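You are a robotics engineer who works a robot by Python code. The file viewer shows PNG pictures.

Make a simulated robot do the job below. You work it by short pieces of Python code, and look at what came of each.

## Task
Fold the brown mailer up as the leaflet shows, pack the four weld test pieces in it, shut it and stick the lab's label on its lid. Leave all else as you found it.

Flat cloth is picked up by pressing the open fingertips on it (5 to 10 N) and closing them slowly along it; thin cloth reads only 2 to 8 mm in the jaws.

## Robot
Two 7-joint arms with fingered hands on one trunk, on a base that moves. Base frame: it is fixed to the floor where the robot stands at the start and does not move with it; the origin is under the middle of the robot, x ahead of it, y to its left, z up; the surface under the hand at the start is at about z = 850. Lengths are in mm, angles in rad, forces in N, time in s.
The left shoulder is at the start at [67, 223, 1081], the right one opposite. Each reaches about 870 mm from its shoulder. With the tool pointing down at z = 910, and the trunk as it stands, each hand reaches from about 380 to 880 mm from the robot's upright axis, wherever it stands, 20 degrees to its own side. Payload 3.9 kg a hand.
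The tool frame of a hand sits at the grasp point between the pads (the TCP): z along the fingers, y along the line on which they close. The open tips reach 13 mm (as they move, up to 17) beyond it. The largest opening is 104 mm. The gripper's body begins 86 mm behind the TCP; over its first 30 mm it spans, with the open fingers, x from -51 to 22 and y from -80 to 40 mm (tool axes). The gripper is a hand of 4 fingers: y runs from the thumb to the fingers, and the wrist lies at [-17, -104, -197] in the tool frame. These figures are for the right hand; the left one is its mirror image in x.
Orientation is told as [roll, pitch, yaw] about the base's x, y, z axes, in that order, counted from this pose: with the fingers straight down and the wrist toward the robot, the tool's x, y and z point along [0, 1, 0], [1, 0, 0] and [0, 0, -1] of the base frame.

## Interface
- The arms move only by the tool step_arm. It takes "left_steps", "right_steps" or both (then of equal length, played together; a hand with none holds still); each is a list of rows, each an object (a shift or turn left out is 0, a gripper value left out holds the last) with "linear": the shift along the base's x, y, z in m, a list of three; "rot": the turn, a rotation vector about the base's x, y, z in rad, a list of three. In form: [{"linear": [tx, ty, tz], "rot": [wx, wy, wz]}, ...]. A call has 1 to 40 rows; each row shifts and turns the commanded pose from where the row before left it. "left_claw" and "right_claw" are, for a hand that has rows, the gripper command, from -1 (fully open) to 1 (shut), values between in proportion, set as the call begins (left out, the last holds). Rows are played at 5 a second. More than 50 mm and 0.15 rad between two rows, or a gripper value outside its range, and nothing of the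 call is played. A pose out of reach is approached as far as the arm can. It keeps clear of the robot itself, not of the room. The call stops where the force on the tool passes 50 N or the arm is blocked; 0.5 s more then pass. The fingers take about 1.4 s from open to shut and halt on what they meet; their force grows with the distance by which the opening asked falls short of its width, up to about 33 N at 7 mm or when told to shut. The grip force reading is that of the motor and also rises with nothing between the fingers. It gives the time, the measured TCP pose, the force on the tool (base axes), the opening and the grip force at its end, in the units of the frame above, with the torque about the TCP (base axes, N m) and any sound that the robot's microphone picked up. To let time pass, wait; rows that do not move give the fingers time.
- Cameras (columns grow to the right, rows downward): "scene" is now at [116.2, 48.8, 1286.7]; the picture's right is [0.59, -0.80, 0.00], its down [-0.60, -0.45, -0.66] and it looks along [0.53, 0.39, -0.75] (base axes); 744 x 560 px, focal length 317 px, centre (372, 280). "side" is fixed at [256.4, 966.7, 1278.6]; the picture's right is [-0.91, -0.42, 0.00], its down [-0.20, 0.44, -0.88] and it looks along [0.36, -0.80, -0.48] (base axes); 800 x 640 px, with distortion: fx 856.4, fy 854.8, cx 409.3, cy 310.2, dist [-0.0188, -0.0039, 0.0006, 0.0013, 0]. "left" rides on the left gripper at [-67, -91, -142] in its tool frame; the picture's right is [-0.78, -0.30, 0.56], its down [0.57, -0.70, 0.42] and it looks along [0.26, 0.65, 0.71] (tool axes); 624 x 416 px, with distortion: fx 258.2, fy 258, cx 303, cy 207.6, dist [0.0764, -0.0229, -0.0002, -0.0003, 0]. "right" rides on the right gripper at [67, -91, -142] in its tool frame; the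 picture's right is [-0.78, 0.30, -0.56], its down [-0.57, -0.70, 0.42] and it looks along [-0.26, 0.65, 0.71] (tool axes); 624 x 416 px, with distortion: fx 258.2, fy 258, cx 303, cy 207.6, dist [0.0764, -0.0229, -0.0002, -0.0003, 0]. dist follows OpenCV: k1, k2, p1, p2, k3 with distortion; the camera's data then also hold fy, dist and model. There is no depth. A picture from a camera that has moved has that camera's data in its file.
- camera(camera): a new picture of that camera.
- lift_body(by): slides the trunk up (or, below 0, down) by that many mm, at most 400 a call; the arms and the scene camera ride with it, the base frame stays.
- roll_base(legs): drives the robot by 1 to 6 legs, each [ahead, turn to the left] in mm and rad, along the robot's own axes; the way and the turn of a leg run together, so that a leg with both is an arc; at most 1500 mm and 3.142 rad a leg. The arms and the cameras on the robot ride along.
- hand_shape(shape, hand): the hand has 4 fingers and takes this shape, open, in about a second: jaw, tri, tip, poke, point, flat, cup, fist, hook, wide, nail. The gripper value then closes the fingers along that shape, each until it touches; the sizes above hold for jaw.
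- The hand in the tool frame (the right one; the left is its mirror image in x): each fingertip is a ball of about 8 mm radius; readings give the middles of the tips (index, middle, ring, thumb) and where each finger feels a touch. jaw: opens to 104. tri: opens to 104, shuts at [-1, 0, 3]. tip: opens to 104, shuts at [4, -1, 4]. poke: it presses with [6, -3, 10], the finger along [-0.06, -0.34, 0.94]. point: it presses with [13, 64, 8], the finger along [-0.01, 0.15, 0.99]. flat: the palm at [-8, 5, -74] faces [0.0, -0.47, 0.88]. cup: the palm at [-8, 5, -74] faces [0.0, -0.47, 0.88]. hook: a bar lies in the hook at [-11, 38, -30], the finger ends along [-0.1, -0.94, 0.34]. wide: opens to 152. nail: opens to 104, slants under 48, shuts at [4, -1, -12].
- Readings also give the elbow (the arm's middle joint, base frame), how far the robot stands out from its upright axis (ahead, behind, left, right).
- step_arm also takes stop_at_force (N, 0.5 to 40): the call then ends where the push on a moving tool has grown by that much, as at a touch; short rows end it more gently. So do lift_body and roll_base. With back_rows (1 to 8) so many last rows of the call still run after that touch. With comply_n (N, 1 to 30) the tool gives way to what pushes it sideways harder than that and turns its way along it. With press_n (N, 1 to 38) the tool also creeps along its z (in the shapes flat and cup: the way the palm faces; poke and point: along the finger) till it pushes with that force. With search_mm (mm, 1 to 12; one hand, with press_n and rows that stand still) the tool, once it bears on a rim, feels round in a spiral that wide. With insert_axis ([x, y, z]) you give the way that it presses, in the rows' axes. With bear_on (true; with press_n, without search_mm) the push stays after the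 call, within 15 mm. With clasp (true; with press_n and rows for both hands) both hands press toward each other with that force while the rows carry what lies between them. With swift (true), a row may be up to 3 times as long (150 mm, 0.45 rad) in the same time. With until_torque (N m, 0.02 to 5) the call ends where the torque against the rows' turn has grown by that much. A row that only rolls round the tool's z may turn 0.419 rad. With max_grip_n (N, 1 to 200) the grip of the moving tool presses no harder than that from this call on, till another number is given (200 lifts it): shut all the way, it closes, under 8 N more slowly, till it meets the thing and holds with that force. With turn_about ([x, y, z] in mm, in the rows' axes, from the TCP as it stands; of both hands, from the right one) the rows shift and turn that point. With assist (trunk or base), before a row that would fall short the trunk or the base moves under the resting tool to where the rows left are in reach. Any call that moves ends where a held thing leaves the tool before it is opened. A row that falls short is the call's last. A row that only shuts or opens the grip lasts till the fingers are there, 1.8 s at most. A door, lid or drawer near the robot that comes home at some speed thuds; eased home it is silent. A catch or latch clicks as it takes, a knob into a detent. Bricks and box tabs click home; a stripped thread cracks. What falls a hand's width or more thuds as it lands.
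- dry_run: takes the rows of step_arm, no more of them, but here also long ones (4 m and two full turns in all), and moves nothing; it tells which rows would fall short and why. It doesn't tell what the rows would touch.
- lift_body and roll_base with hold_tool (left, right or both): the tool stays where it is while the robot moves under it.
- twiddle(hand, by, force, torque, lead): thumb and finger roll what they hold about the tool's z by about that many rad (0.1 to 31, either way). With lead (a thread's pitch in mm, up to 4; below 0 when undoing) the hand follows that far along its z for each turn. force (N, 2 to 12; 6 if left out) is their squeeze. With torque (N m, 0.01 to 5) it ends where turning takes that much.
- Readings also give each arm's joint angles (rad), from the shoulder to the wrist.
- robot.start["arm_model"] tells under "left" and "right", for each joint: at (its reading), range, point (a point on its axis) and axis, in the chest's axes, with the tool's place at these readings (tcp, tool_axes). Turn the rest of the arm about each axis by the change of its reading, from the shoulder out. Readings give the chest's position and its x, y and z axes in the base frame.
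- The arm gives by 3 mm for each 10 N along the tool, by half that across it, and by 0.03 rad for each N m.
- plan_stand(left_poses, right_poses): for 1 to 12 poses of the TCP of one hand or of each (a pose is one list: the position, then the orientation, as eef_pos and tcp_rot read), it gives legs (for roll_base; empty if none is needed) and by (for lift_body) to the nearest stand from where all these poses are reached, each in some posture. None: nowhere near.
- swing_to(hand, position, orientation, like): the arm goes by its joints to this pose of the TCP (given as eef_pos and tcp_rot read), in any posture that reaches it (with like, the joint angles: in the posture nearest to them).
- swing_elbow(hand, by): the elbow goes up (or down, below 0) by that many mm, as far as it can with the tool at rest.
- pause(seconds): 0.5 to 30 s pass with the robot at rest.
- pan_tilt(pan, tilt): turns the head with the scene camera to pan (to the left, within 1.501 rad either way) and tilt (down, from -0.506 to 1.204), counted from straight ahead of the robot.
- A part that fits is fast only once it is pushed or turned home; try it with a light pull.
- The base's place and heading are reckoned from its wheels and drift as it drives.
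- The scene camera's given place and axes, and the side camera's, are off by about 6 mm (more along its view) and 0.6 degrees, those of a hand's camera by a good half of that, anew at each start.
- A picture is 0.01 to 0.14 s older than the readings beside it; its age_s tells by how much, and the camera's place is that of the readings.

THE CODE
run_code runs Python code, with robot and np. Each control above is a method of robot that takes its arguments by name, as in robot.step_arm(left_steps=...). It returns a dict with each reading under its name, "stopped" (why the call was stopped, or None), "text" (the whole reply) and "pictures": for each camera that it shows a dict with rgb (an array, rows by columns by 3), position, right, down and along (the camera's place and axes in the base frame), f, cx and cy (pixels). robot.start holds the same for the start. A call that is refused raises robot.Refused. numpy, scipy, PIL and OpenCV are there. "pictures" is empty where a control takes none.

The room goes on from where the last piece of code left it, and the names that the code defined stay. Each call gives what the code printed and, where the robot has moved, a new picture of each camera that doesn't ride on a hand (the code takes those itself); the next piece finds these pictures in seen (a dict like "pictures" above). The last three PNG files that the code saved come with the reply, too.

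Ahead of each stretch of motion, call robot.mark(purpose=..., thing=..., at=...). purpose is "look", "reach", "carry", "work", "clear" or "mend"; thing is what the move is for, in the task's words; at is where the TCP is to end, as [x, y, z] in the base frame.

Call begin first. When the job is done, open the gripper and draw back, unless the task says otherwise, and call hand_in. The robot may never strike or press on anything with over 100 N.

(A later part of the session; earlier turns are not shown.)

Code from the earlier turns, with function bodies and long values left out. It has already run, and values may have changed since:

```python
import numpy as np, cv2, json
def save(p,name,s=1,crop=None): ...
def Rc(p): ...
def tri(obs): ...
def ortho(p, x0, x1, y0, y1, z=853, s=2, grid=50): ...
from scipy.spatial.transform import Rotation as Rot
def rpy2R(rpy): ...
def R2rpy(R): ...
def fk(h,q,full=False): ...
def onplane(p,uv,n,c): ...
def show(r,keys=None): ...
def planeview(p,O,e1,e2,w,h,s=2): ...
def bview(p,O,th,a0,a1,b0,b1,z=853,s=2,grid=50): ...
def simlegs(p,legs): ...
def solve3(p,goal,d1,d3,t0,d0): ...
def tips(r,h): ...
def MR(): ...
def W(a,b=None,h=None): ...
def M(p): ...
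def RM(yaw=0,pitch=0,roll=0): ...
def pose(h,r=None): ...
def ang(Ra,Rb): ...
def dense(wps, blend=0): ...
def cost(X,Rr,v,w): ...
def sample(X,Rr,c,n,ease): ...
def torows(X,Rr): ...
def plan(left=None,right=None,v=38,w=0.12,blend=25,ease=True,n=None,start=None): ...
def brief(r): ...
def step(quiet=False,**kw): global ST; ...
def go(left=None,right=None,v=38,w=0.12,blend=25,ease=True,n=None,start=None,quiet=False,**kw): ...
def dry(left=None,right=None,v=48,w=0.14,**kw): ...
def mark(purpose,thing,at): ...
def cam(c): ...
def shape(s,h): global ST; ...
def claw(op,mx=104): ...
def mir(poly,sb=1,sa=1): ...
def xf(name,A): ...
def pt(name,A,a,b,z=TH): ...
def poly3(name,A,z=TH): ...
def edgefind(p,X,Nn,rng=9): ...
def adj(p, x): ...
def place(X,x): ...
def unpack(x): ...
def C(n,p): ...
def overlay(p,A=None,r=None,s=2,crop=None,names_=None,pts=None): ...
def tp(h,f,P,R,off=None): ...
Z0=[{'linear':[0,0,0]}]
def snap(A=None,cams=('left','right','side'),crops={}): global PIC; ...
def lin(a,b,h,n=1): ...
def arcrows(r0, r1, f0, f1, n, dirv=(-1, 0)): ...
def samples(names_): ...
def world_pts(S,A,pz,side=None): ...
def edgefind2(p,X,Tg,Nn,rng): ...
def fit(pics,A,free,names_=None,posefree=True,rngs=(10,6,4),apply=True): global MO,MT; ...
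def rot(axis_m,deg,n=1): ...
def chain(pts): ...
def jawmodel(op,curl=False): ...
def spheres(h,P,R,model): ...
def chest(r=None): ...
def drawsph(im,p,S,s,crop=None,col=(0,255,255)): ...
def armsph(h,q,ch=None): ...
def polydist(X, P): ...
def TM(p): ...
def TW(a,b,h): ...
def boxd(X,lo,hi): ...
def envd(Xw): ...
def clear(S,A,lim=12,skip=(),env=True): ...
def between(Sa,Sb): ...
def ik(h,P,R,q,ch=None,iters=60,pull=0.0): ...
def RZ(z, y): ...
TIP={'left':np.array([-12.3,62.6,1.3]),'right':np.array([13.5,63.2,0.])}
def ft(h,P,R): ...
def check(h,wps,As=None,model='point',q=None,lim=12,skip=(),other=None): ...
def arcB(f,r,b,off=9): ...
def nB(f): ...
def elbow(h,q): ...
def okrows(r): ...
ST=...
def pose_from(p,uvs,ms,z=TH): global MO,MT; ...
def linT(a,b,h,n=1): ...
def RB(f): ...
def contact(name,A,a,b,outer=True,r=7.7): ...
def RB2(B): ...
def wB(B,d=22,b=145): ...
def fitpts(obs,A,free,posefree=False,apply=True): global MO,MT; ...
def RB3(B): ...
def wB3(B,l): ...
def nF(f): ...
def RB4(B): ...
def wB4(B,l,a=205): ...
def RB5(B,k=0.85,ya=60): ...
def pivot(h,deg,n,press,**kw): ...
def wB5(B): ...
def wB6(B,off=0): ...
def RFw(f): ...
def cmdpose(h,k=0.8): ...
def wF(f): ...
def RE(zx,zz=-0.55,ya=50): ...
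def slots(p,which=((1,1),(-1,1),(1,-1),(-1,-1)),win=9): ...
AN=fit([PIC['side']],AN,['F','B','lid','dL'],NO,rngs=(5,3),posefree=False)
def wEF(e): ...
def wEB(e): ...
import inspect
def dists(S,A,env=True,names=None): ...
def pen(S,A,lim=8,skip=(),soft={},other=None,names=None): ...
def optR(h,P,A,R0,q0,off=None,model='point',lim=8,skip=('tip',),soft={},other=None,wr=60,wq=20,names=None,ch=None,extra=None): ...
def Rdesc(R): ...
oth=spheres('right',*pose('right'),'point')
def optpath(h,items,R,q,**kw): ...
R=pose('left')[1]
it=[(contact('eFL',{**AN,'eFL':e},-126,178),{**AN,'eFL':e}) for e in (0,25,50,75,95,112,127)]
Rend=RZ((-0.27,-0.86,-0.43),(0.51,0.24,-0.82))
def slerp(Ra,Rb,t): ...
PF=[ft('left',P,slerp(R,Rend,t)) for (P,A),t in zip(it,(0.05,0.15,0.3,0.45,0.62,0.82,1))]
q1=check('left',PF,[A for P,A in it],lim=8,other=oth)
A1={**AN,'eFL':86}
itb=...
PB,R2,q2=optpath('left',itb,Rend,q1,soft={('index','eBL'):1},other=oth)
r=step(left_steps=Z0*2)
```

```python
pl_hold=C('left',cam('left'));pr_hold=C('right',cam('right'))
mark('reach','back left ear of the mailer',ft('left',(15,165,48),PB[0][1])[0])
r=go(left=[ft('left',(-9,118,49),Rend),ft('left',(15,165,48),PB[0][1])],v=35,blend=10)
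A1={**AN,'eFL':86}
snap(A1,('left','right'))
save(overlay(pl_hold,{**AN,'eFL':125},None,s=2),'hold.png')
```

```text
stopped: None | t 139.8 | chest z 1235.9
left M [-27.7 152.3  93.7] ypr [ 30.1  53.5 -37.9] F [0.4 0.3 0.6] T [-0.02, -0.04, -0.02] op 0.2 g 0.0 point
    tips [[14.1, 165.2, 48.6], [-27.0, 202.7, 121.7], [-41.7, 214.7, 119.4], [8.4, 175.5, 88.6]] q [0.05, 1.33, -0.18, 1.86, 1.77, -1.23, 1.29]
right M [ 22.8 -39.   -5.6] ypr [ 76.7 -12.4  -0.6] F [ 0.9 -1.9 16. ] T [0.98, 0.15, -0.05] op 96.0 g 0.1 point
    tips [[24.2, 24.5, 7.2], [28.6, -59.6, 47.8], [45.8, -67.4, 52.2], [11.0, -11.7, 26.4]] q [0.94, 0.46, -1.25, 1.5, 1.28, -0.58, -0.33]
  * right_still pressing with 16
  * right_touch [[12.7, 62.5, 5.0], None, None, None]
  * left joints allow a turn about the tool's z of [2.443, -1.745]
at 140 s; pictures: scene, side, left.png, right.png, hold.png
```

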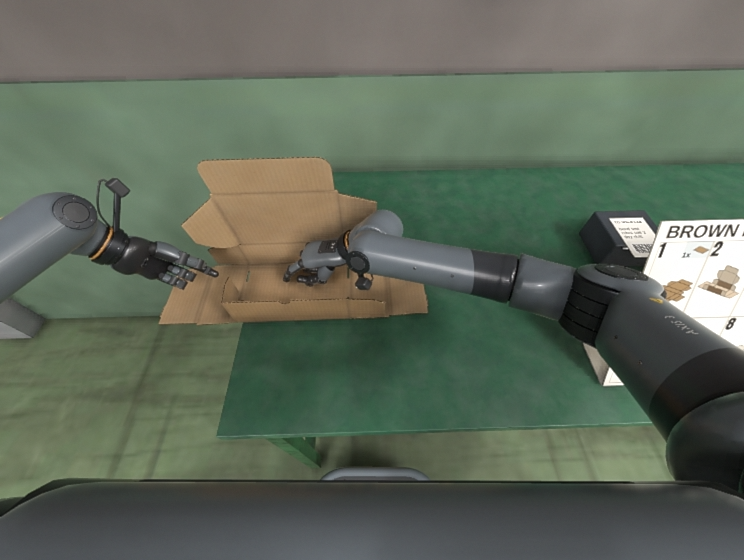

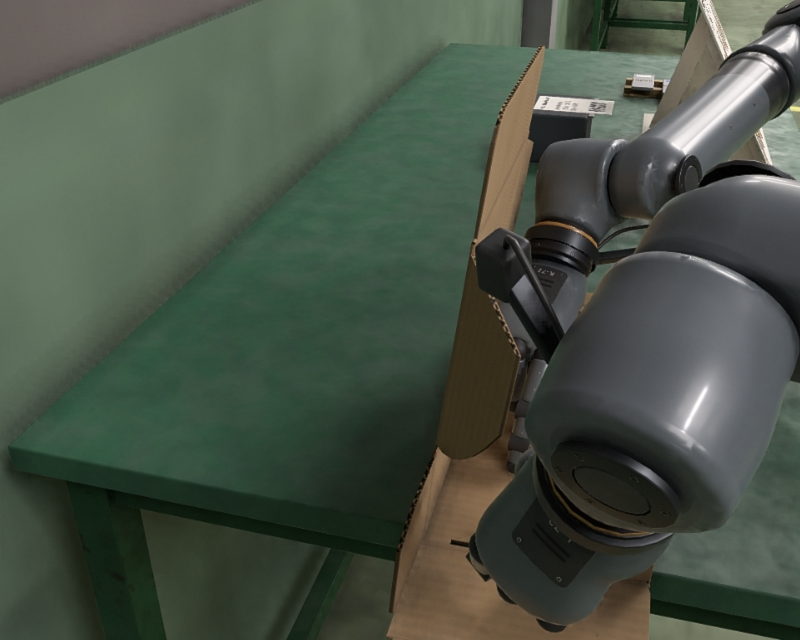

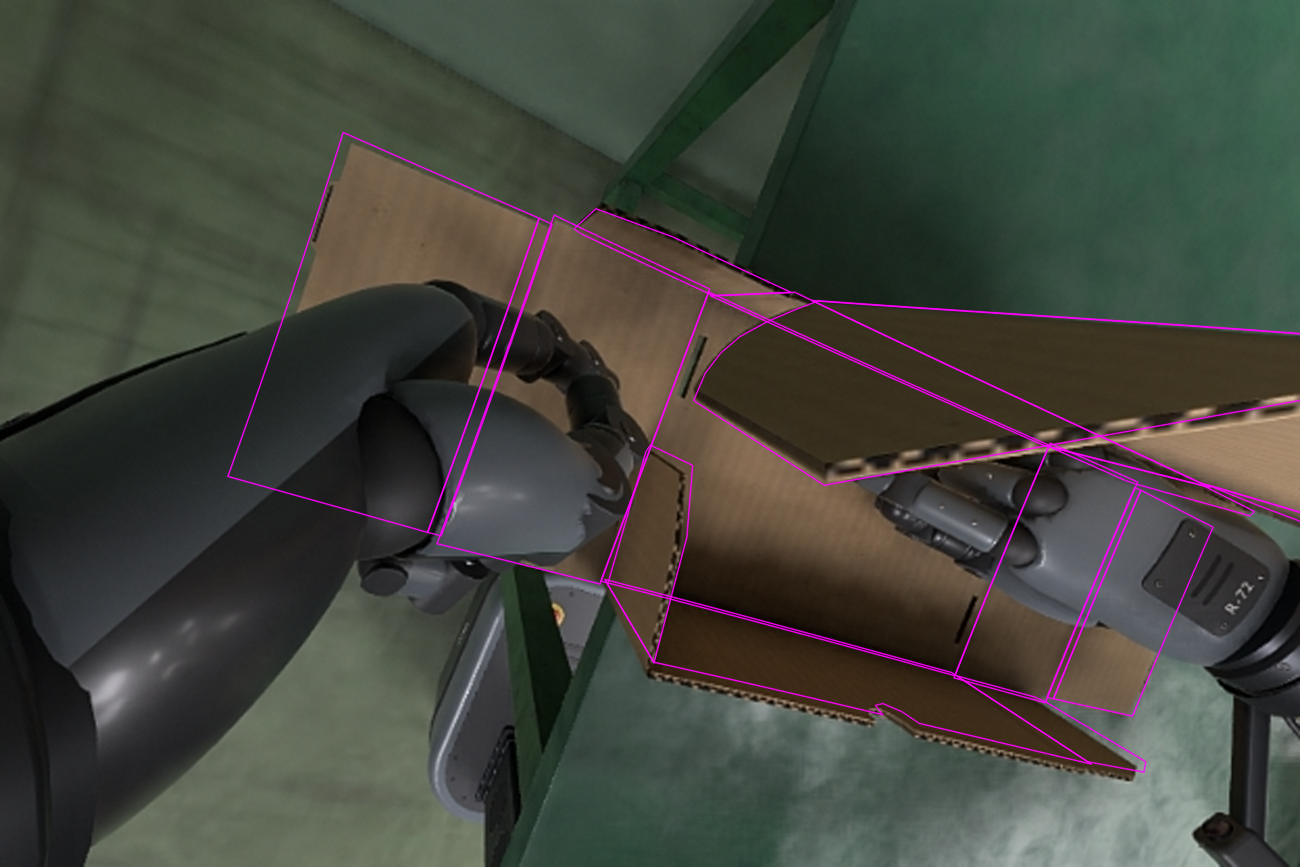

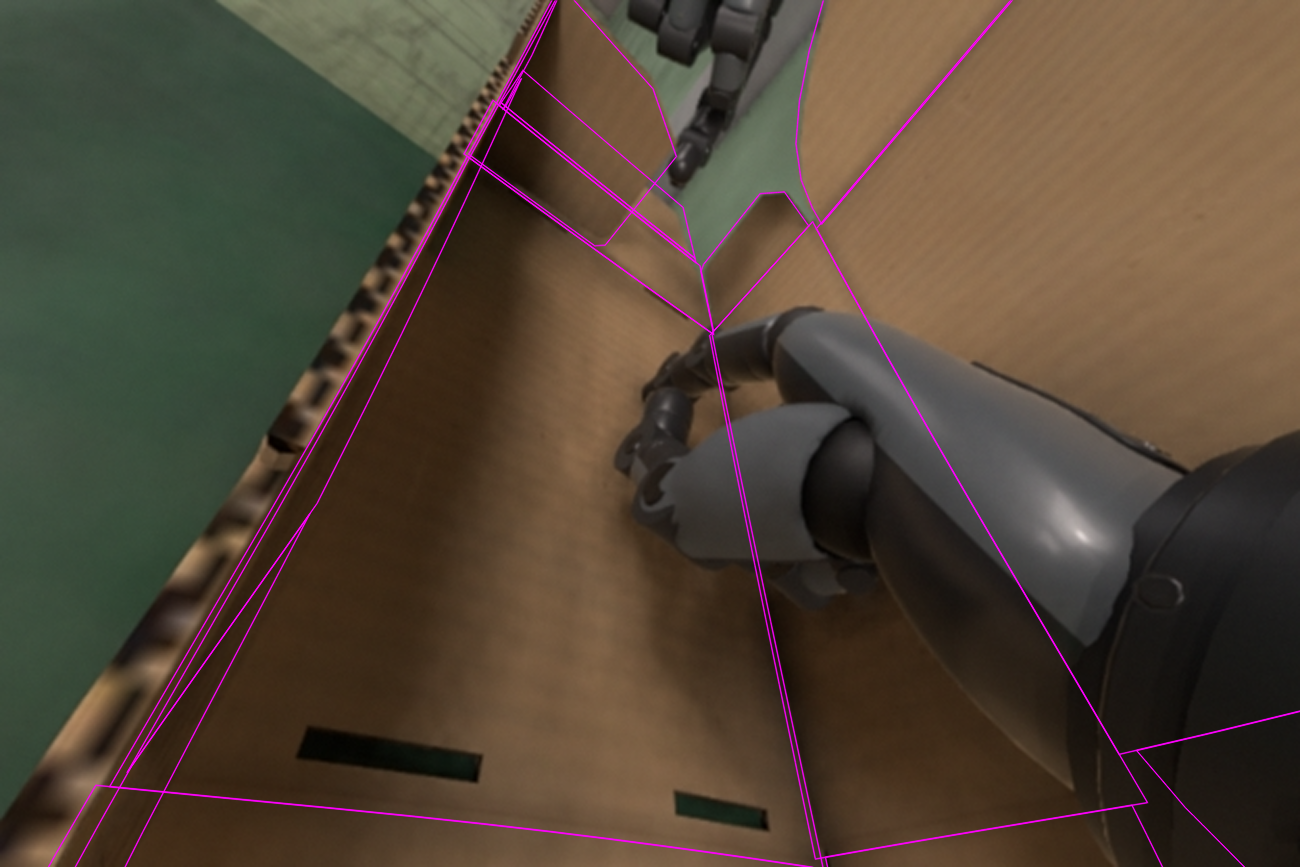

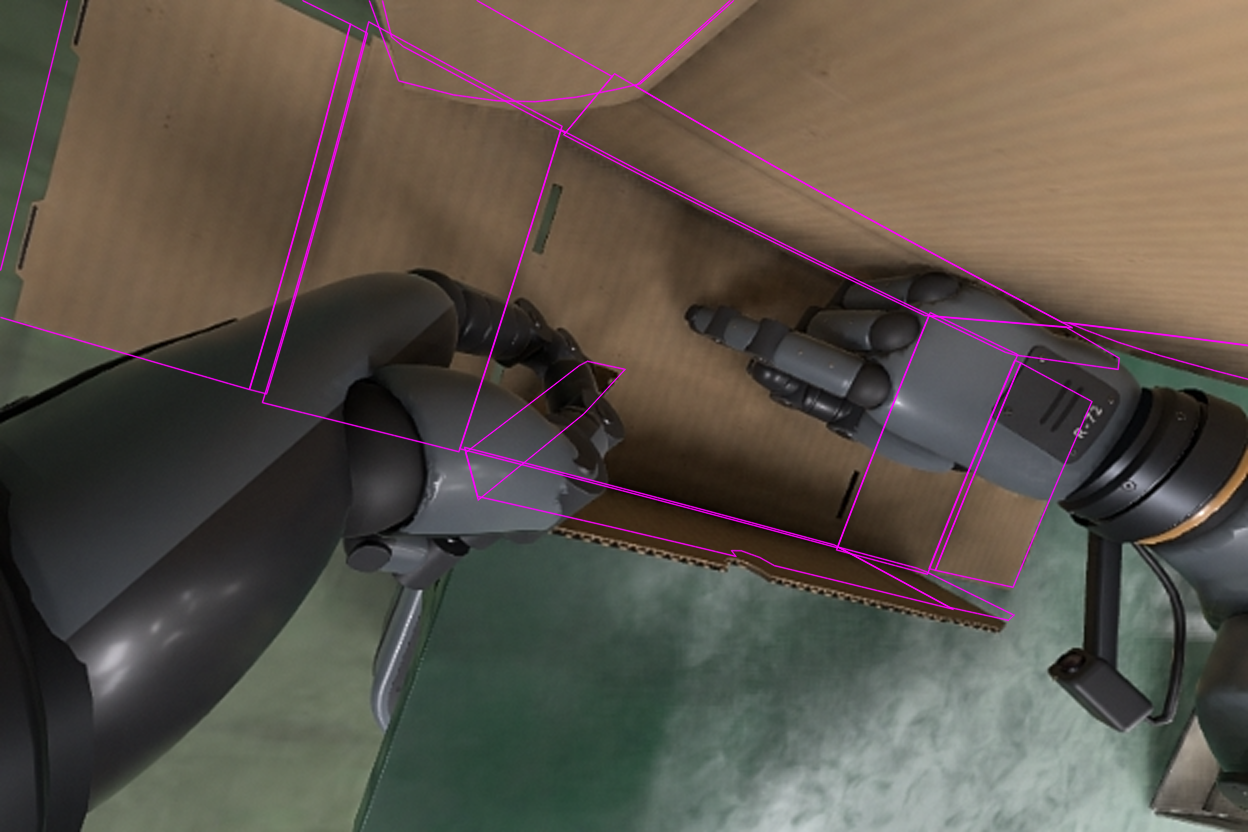

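```python
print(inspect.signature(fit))
A1=fit([PIC['left'],PIC['right']],{**AN,'eFL':85,'F':88},['F','B','lid','dL','eFL'],posefree=False)
AN=A1
q=np.array(ST['left_joint angles']);R=pose('left')[1]
itb=[((65,207,45),AN),((95,200,45),AN)]+[(contact('eBL',{**AN,'eBL':e},120,178),{**AN,'eBL':e}) for e in (0,30,60,90,105,118)]
PB,R2,q2=optpath('left',itb,R,q,soft={('index','eBL'):1,('palm','dL'):3},other=oth,lim=6)
```

```text
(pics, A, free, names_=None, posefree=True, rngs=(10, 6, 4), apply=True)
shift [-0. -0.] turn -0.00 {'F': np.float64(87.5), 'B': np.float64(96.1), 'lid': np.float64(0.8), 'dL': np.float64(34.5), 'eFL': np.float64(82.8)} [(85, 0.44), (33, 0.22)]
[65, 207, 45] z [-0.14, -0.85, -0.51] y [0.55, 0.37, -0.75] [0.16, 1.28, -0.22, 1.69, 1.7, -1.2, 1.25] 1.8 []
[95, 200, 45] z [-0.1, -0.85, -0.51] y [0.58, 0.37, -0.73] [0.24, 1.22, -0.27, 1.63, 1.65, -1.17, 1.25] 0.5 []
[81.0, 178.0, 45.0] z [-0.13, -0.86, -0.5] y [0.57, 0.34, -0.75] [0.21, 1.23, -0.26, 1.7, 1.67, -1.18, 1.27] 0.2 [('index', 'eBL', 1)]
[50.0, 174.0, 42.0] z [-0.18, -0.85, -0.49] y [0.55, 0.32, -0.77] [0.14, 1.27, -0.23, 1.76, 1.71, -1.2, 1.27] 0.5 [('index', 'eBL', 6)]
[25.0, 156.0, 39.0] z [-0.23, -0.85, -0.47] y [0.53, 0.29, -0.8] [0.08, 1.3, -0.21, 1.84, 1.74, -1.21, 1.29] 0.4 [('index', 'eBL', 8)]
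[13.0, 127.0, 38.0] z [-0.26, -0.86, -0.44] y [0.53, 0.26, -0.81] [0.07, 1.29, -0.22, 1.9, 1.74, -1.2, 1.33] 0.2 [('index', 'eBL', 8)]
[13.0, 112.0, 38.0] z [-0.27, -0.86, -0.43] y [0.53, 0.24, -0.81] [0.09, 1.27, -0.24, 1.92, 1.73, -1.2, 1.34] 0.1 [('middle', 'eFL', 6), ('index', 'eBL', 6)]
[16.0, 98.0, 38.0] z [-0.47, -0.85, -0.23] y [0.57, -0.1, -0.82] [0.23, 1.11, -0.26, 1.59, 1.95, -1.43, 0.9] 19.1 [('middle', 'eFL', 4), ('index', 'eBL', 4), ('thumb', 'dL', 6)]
at 140 s; pictures: none, as the robot has not moved
```

```python
Rb0=RZ((-0.12,-0.87,-0.48),(0.6,0.33,-0.73));Rb1=RZ((-0.27,-0.87,-0.40),(0.62,0.15,-0.77))
its=[((65,207,46),AN,0),((95,200,46),AN,0)]
for e,t in ((0,0),(25,.15),(50,.35),(75,.6),(98,.85),(122,1)):
    A={**AN,'eBL':e,'B':np.interp(e,[0,60,122],[96,94,93]),'eFL':83 if e<90 else 105}
    its.append((contact('eBL',A,122,179),A,t))
PB=[ft('left',P,slerp(Rb0,Rb1,t)) for P,A,t in its]
check('left',PB,[A for P,A,t in its],lim=7,other=oth,skip=('tip',))
r=robot.dry_run(**plan(left=PB,v=26,w=0.1,blend=10));print(r['text'][:100])
```

```text
0 ikerr 0 [0.1, 1.26, -0.17, 1.69, 1.74, -1.16, 1.16] [] (177, 'tip', 'tip')
1 ikerr 0 [0.24, 1.2, -0.25, 1.59, 1.7, -1.2, 1.17] [] (179, 'tip', 'tip')
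2 ikerr 0 [0.18, 1.23, -0.24, 1.7, 1.69, -1.15, 1.24] [('index', 'eBL', 1)] (155, 'tip', 'tip')
3 ikerr 0 [0.07, 1.27, -0.18, 1.77, 1.73, -1.13, 1.21] [('index', 'eBL', 5)] (146, 'tip', 'tip')
4 ikerr 0 [-0.01, 1.29, -0.14, 1.84, 1.76, -1.11, 1.19] [] (130, 'tip', 'tip')
5 ikerr 1 [-0.04, 1.29, -0.13, 1.9, 1.78, -1.11, 1.19] [] (109, 'tip', 'index')
6 ikerr 1 [-0.02, 1.27, -0.15, 1.92, 1.78, -1.12, 1.19] [] (87, 'tip', 'index')
7 ikerr 0 [0.05, 1.24, -0.21, 1.93, 1.75, -1.13, 1.22] [('index', 'eBL', 5)] (63, 'tip', 'index')
every row is in reach
left fingertips at the last pose, as now bent (base frame): [[374.0, 530.0, 89
at 140 s; pictures: scene, side
```

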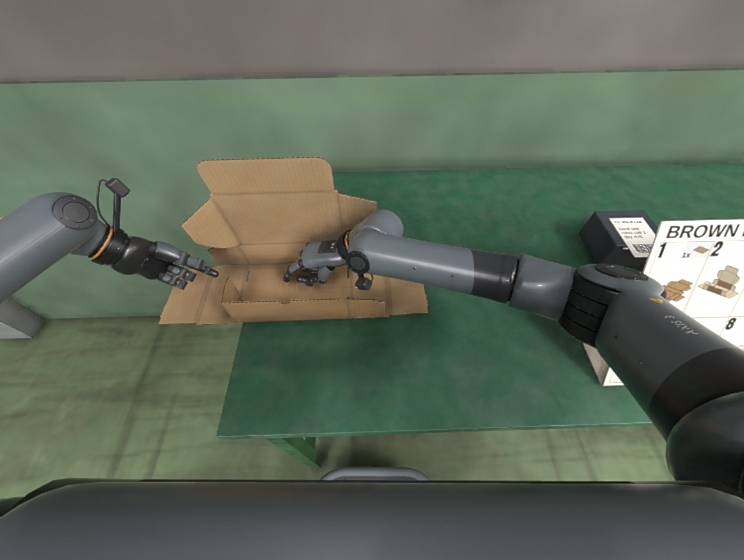

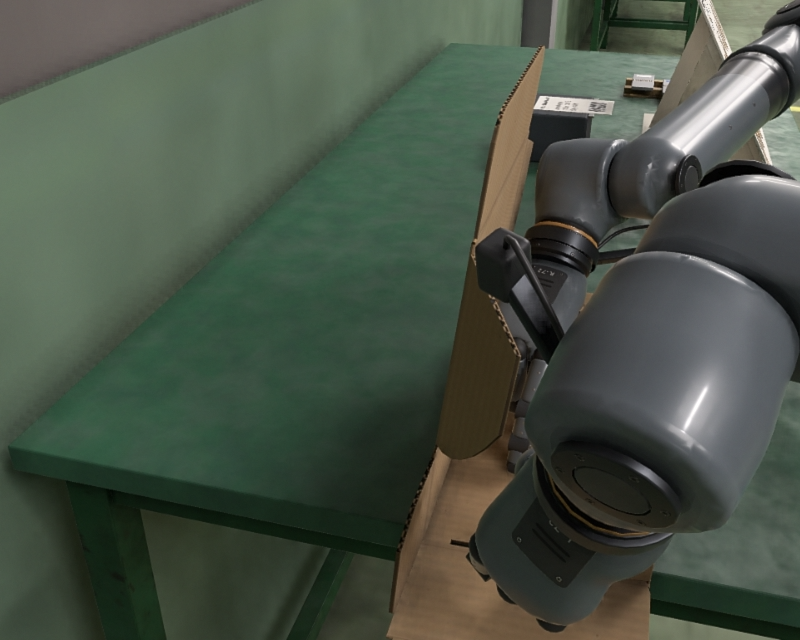

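```python
PB[0]=ft('left',(60,210,46),Rb0);PB[1]=ft('left',(98,209,46),Rb0)
PB2=PB[:2]+[ft('left',(94,181,46),Rb0)]+PB[2:]
mark('work','back left ear of the mailer',PB[-1][0])
r=go(left=PB2,v=24,w=0.1,blend=10,quiet=True)
r=step(left_steps=Z0*2)
pl_hold=C('left',cam('left'));pr_hold=C('right',cam('right'))
Ah={**AN,'eBL':120,'B':93}
save(overlay(pl_hold,Ah,None,s=2),'hold.png');save(overlay(pr_hold,Ah,None,s=3,crop=(150,0,500,260)),'holdr.png')
```

```text
stopped: None | t 143.5 | chest z 1234.0
left M [-29.6  87.9  86.5] ypr [ 15.1  50.1 -50.8] F [-0.6  0.9  0.9] T [0.03, 0.03, 0.07] op 95.9 g 0.0 point
    tips [[17.9, 92.2, 44.8], [-27.1, 140.8, 109.2], [-40.4, 153.6, 104.1], [8.9, 107.5, 83.1]] q [0.05, 1.24, -0.22, 1.94, 1.74, -1.12, 1.24]
right M [ 22.8 -39.2  -5.5] ypr [ 76.7 -12.4  -0.6] F [ 0.8 -3.  16.8] T [1.04, 0.15, -0.05] op 0.3 g 0.1 point
    tips [[24.1, 24.3, 7.3], [28.6, -59.7, 47.9], [45.8, -67.6, 52.3], [11.0, -11.9, 26.5]] q [0.94, 0.46, -1.25, 1.51, 1.28, -0.58, -0.32]
  * left_mean force [-0.67, 0.84, 0.36]
  * left_touch [[-17.7, 68.4, 5.8], None, None, None]
  * right_mean force [0.82, -2.88, 16.66]
  * right_still pressing with 16
  * right_touch [[12.1, 61.9, 4.8], None, None, None]
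  * left joints allow a turn about the tool's z of [2.443, -1.92]
at 144 s; pictures: scene, side, hold.png, holdr.png
```

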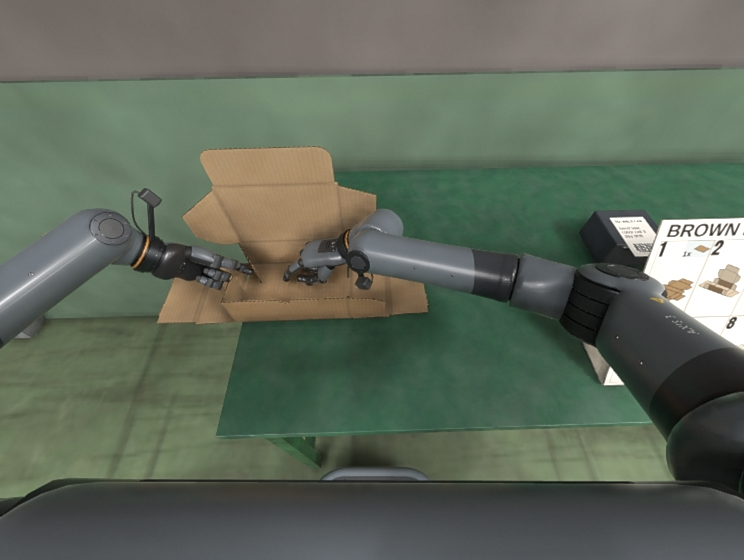

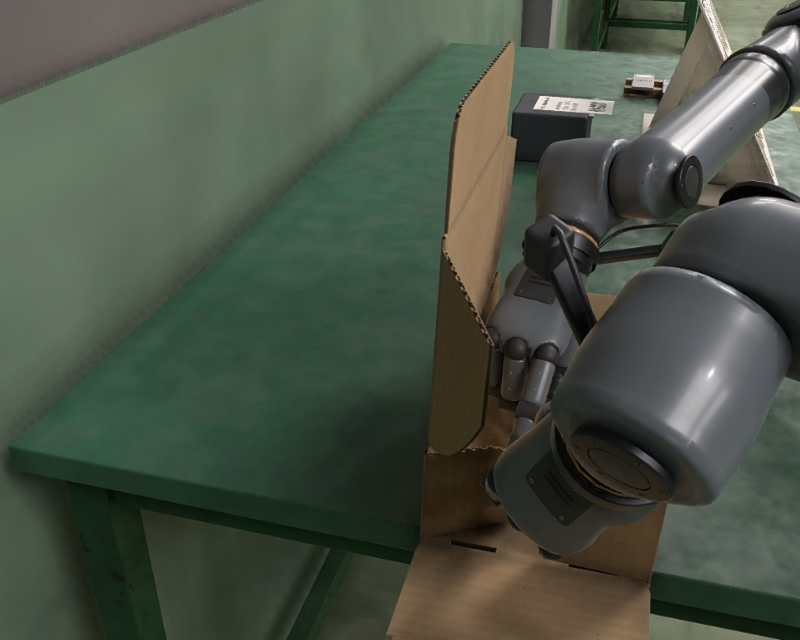

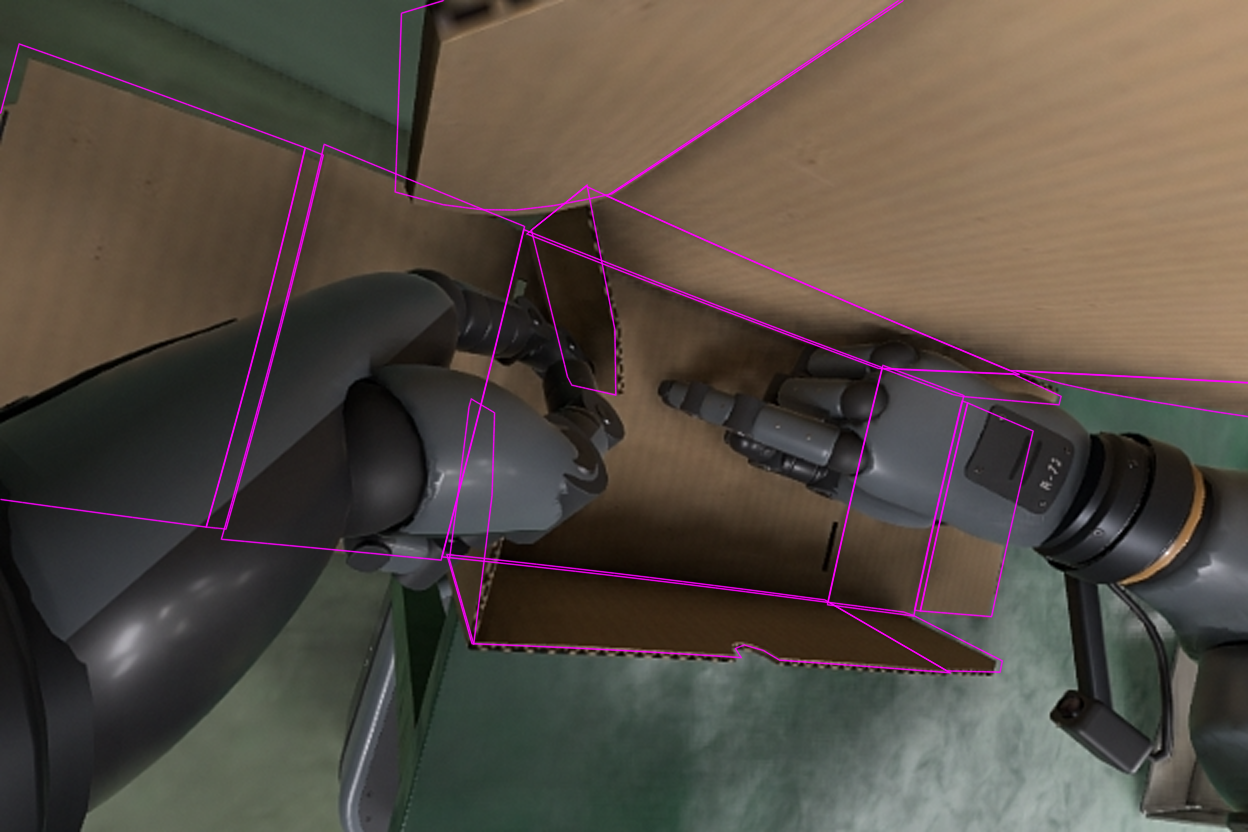

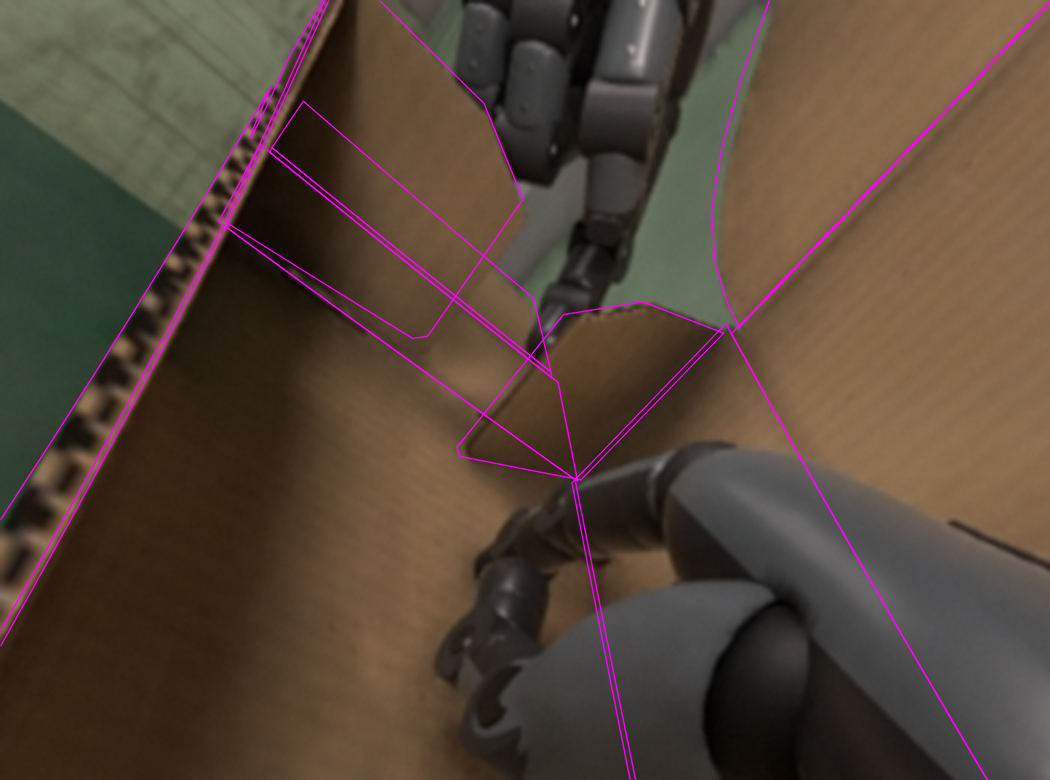

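```python
A2={**AN,'eBL':86,'B':92,'lid':0.5}
qL=np.array(ST['left_joint angles']);RL=pose('left')[1];qR=np.array(ST['right_joint angles']);RR=pose('right')[1]
print('left hold candidates')
for P,R0 in (((0,0,9.7),RZ((0,-0.6,-0.8),(0.7,0.1,-0.3))),((0,0,9.7),RZ((0,-0.3,-0.9),(0.8,-0.6,0))),((0,-10,9.7),RM(-60,-12,0)),((0,20,9.7),RM(-40,0,0))):
    q0,e=ik('left',*ft('left',P,R0),qL)
    optpath('left',[(P,A2)],R0,q0,lim=8,soft={('index','base'):0})
print('right ears')
itr=[((0,-20,100),A2),((-60,-170,110),A2),((-97,-180,50),A2)]+[(contact('eFR',{**A2,'eFR':e},-124,-178),{**A2,'eFR':e}) for e in (0,45,90,127)]
A3={**A2,'eFR':84}
itr+=[((0,-150,48),A3),((60,-210,46),A3),((97,-208,46),A3)]+[(contact('eBR',{**A3,'eBR':e},122,-179),{**A3,'eBR':e}) for e in (0,45,90,123)]
PR,R2,q2=optpath('right',itr,RR,qR,soft={('index','eFR'):1,('index','eBR'):1})
```

```text
left hold candidates
[0.0, 0.0, 10.0] z [-0.27, -0.49, -0.83] y [0.92, 0.14, -0.38] [0.19, 1.24, -0.68, 2.26, 0.89, -0.97, 1.4] 14.6 [('ring', 'F', 8)]
[0.0, 0.0, 10.0] z [-0.12, -0.18, -0.98] y [0.75, -0.66, 0.03] [0.09, 1.2, -0.5, 2.08, 1.29, -0.76, -0.04] 4.7 [('thumb', 'F', 8)]
[0.0, -10.0, 10.0] z [0.1, -0.19, -0.98] y [0.49, -0.85, 0.21] [0.04, 1.07, -0.39, 2.0, 1.47, -0.75, -0.66] 0.0 []
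[0.0, 20.0, 10.0] z [-0.07, 0.04, -1.0] y [0.73, -0.68, -0.08] [0.14, 1.26, -0.57, 2.16, 1.05, -0.84, 0.1] 1.5 [('thumb', 'F', 8)]
right ears
[0, -20, 100] z [0.04, 0.23, -0.97] y [0.19, 0.95, 0.23] [0.97, 0.7, -1.14, 1.82, 1.38, -0.7, -0.28] 4.1 []
[-60, -170, 110] z [0.02, 0.11, -0.99] y [0.2, 0.97, 0.11] [0.84, 1.2, -1.03, 2.2, 1.57, -0.78, -0.38] 10.3 []
[-97, -180, 50] z [-0.04, 0.09, -1.0] y [0.18, 0.98, 0.08] [0.75, 1.19, -1.1, 2.2, 1.51, -0.74, -0.43] 0.7 [('index', 'eFR', 7)]
[-87.0, -178.0, 48.0] z [0.12, 0.11, -0.99] y [0.14, 0.98, 0.13] [0.7, 1.21, -1.12, 2.24, 1.35, -0.62, -0.46] 3.9 [('index', 'eFR', 0)]
[-43.0, -167.0, 50.0] z [0.15, 0.11, -0.98] y [0.17, 0.98, 0.14] [0.75, 1.12, -1.12, 2.12, 1.33, -0.63, -0.45] 0.7 [('index', 'eFR', 2)]
[-19.0, -127.0, 51.0] z [0.16, 0.15, -0.98] y [0.16, 0.97, 0.17] [0.79, 0.98, -1.13, 2.01, 1.3, -0.63, -0.42] 0.8 [('index', 'eFR', 2)]
[-26.0, -90.0, 51.0] z [0.15, 0.18, -0.97] y [0.13, 0.97, 0.2] [0.82, 0.88, -1.16, 1.97, 1.26, -0.63, -0.39] 0.4 [('index', 'eFR', 2)]
[0, -150, 48] z [0.18, 0.12, -0.98] y [0.19, 0.97, 0.15] [0.8, 1.0, -1.12, 1.98, 1.32, -0.63, -0.45] 0.9 []
[60, -210, 46] z [0.23, 0.04, -0.97] y [0.28, 0.95, 0.11] [0.83, 1.04, -1.1, 1.86, 1.37, -0.63, -0.51] 1.4 []
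[97, -208, 46] z [0.27, 0.03, -0.96] y [0.31, 0.95, 0.11] [0.87, 0.96, -1.1, 1.74, 1.35, -0.62, -0.52] 0.6 []
[84.0, -179.0, 47.0] z [-0.03, 0.02, -1.0] y [0.36, 0.93, 0.01] [0.98, 0.85, -1.11, 1.6, 1.57, -0.86, -0.45] 12.6 [('index', 'eBR', -1)]
[38.0, -167.0, 45.0] z [-0.07, 0.03, -1.0] y [0.31, 0.95, 0.01] [0.95, 0.9, -1.11, 1.73, 1.57, -0.87, -0.42] 0.7 [('index', 'eBR', 2)]
[14.0, -127.0, 44.0] z [-0.08, 0.07, -0.99] y [0.29, 0.96, 0.05] [0.94, 0.86, -1.14, 1.78, 1.53, -0.83, -0.36] 0.4 [('index', 'eBR', 2)]
[19.0, -93.0, 45.0] z [0.12, 0.23, -0.97] y [0.06, 0.97, 0.24] [0.87, 0.77, -1.09, 1.7, 1.62, -0.7, -0.79] 22.6 [('index', 'eBR', 3), ('thumb', 'eFR', 5), ('ring', 'dR', 6)]
at 144 s; pictures: none, as the robot has not moved
```

```python
def integ(rows,p0):
    P,R=p0;out=[]
    for r_ in rows:
        P=P+np.array(r_.get('linear',[0,0,0]))*1000;R=Rot.from_rotvec(r_.get('rot',[0,0,0])).as_matrix()@R;out.append((P,R))
    return out
def simp(p,A,start=None,models={},lim=6,skip=(),every=1,q=None,show=True):
    N=len(next(iter(p.values())));tr={};qs={}
    for h in('left','right'):
        p0=(start or {}).get(h) or pose(h)
        tr[h]=integ(p[h+'_steps'],p0) if h+'_steps' in p else [p0]*N;qs[h]=np.array((q or {}).get(h,ST[h+'_joint angles']))
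    for i in range(N):
        S={};txt=''
        for h in tr:
            qs[h],e=ik(h,*tr[h][i],qs[h]);md=models.get(h,'point');md=md(i/(N-1+1e-9)) if callable(md) else md
            S[h]={**spheres(h,*tr[h][i],md),**armsph(h,qs[h])}
            if h+'_steps' in p:
                a=A(i/(N-1+1e-9)) if callable(A) else A
                tipp=M(tr[h][i][0]+tr[h][i][1]@TIP[h]) if md=='point' else M(tr[h][i][0])
                txt+=' %s%s%s %s'%(h[0],np.round(tipp).astype(int).tolist(),' IK%.0f'%e if e>2 else '',[c for c in clear(S[h],a,lim,skip)][:4])
        b=between(S['left'],S['right'])
        if i%every==0 or i==N-1: print(i,txt,b if b[0]<40 else '')
    print({h:q_.round(2).tolist() for h,q_ in qs.items()})
    return qs
RH1=RZ((-0.03,-0.18,-0.98),(0.66,-0.74,0.1))
RRe=RZ((0.08,0.12,-0.99),(0.2,0.97,0.13))
wl=[ft('left',(9,132,50),RL),ft('left',(-8,140,95),slerp(RL,RH1,0.3)),ft('left',(0,70,108),slerp(RL,RH1,0.75)),ft('left',(5,0,60),RH1),ft('left',(5,-2,15),RH1)]
wr=[ft('right',(23,22,40),RR),ft('right',(5,-40,105),RR),ft('right',(-65,-165,112),RRe),ft('right',(-100,-180,95),RRe),ft('right',(-99,-180,50),RRe)]
st={'right':cmdpose('right')}
p=plan(wl,wr,v=42,w=0.135,blend=20,start=st)
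simp(p,A2,st)
print(robot.dry_run(**p)['text'][:200])
```

```text
0  l[14, 109, 47] [('index', 'eBL', -9), ('tip', 'eBL', 4)] r[24, 24, 5] [('tip', 'base', -5), ('tip', 'table', -3), ('index', 'base', 3), ('index', 'table', 5)] 
1  l[8, 133, 54] [('tip', 'eBL', 1)] r[23, 23, 24] [('ring', 'B', 6)] 
2  l[5, 135, 65] [('tip', 'eBL', 5)] r[21, 15, 45] [] 
3  l[1, 137, 76] [] r[17, 0, 63] [] 
4  l[-4, 139, 87] [] r[12, -15, 79] [] 
5  l[-7, 136, 96] [] r[8, -31, 95] [] 
6  l[-4, 125, 99] [] r[0, -49, 105] [] 
7  l[-1, 114, 101] [] r[-11, -69, 107] [] 
8  l[0, 103, 103] [] r[-22, -89, 108] [] 
9  l[1, 91, 105] [] r[-34, -109, 109] [] 
10  l[1, 80, 107] [] r[-45, -129, 110] [] 
11  l[1, 66, 105] [] r[-56, -149, 111] [] 
12  l[2, 46, 93] [] r[-71, -166, 108] [] 
13  l[4, 25, 79] [] r[-89, -175, 99] [] 
14  l[5, 6, 63] [] r[-99, -180, 80] [] 
15  l[5, -1, 33] [] r[-99, -180, 60] [] 
16  l[5, -2, 15] [] r[-99, -180, 50] [] 
{'left': [0.02, 1.07, -0.37, 2.04, 1.33, -0.82, -0.31], 'right': [0.66, 1.25, -1.12, 2.29, 1.3, -0.6, -0.35]}
every row is in reach
left fingertips at the last pose, as now bent (base frame): [[376.0, 435.0, 865.0], [338.0, 506.0, 909.0], [348.0, 523.0, 912.0], [348.0, 456.0, 887.0]]
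right fingertips at the l
at 144 s; pictures: scene, side
```

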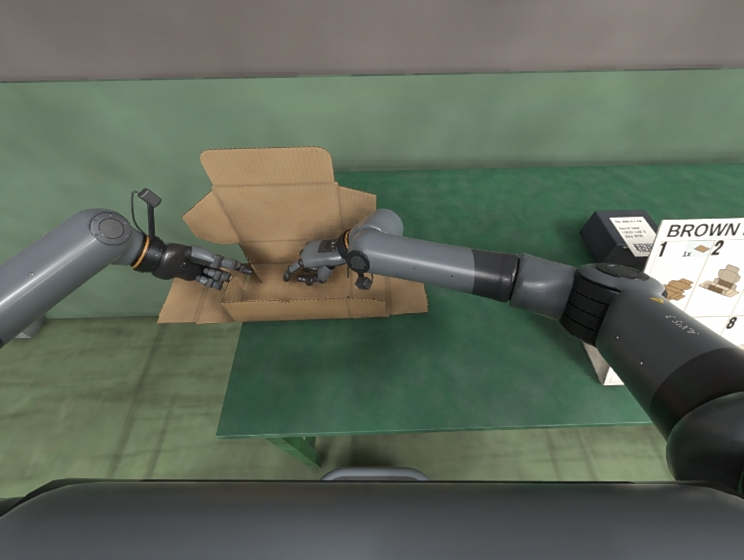

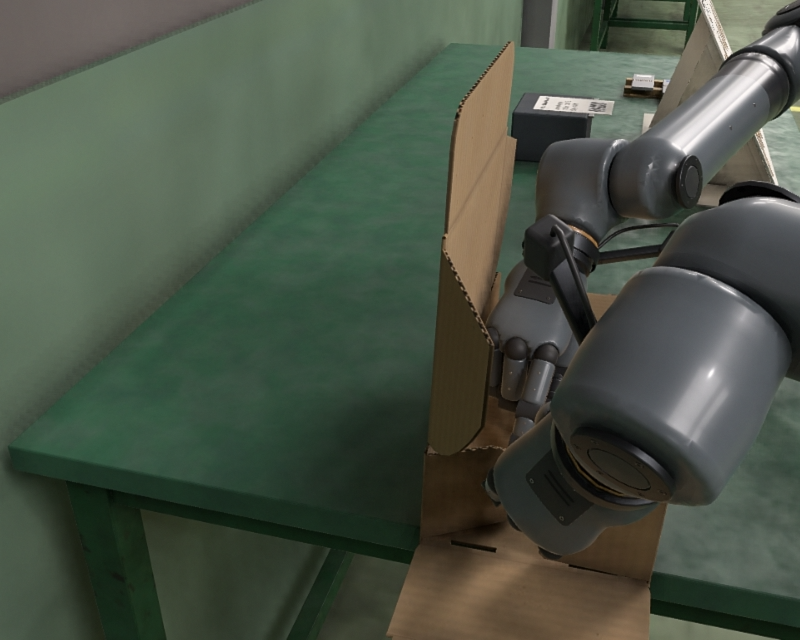

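```python
mark('clear','back left ear of the mailer',ft('left',(4,143,58),RL)[0])
r=go(left=[ft('left',(11,120,47),RL),ft('left',(4,143,58),RL)],v=28,blend=10,quiet=True)
snap(A2,('left','right'),{'right':(150,0,500,260)})
A2=fit([PIC['left'],PIC['right']],A2,['F','B','lid','dL','eFL','eBL'],posefree=False)
```

```text
shift [-0. -0.] turn -0.00 {'F': np.float64(87.7), 'B': np.float64(91.4), 'lid': np.float64(1.5), 'dL': np.float64(35.6), 'eFL': np.float64(84.4), 'eBL': np.float64(97.3)} [(91, 0.52), (37, 0.48)]
at 144 s; pictures: scene, side, left.png, right.png
```

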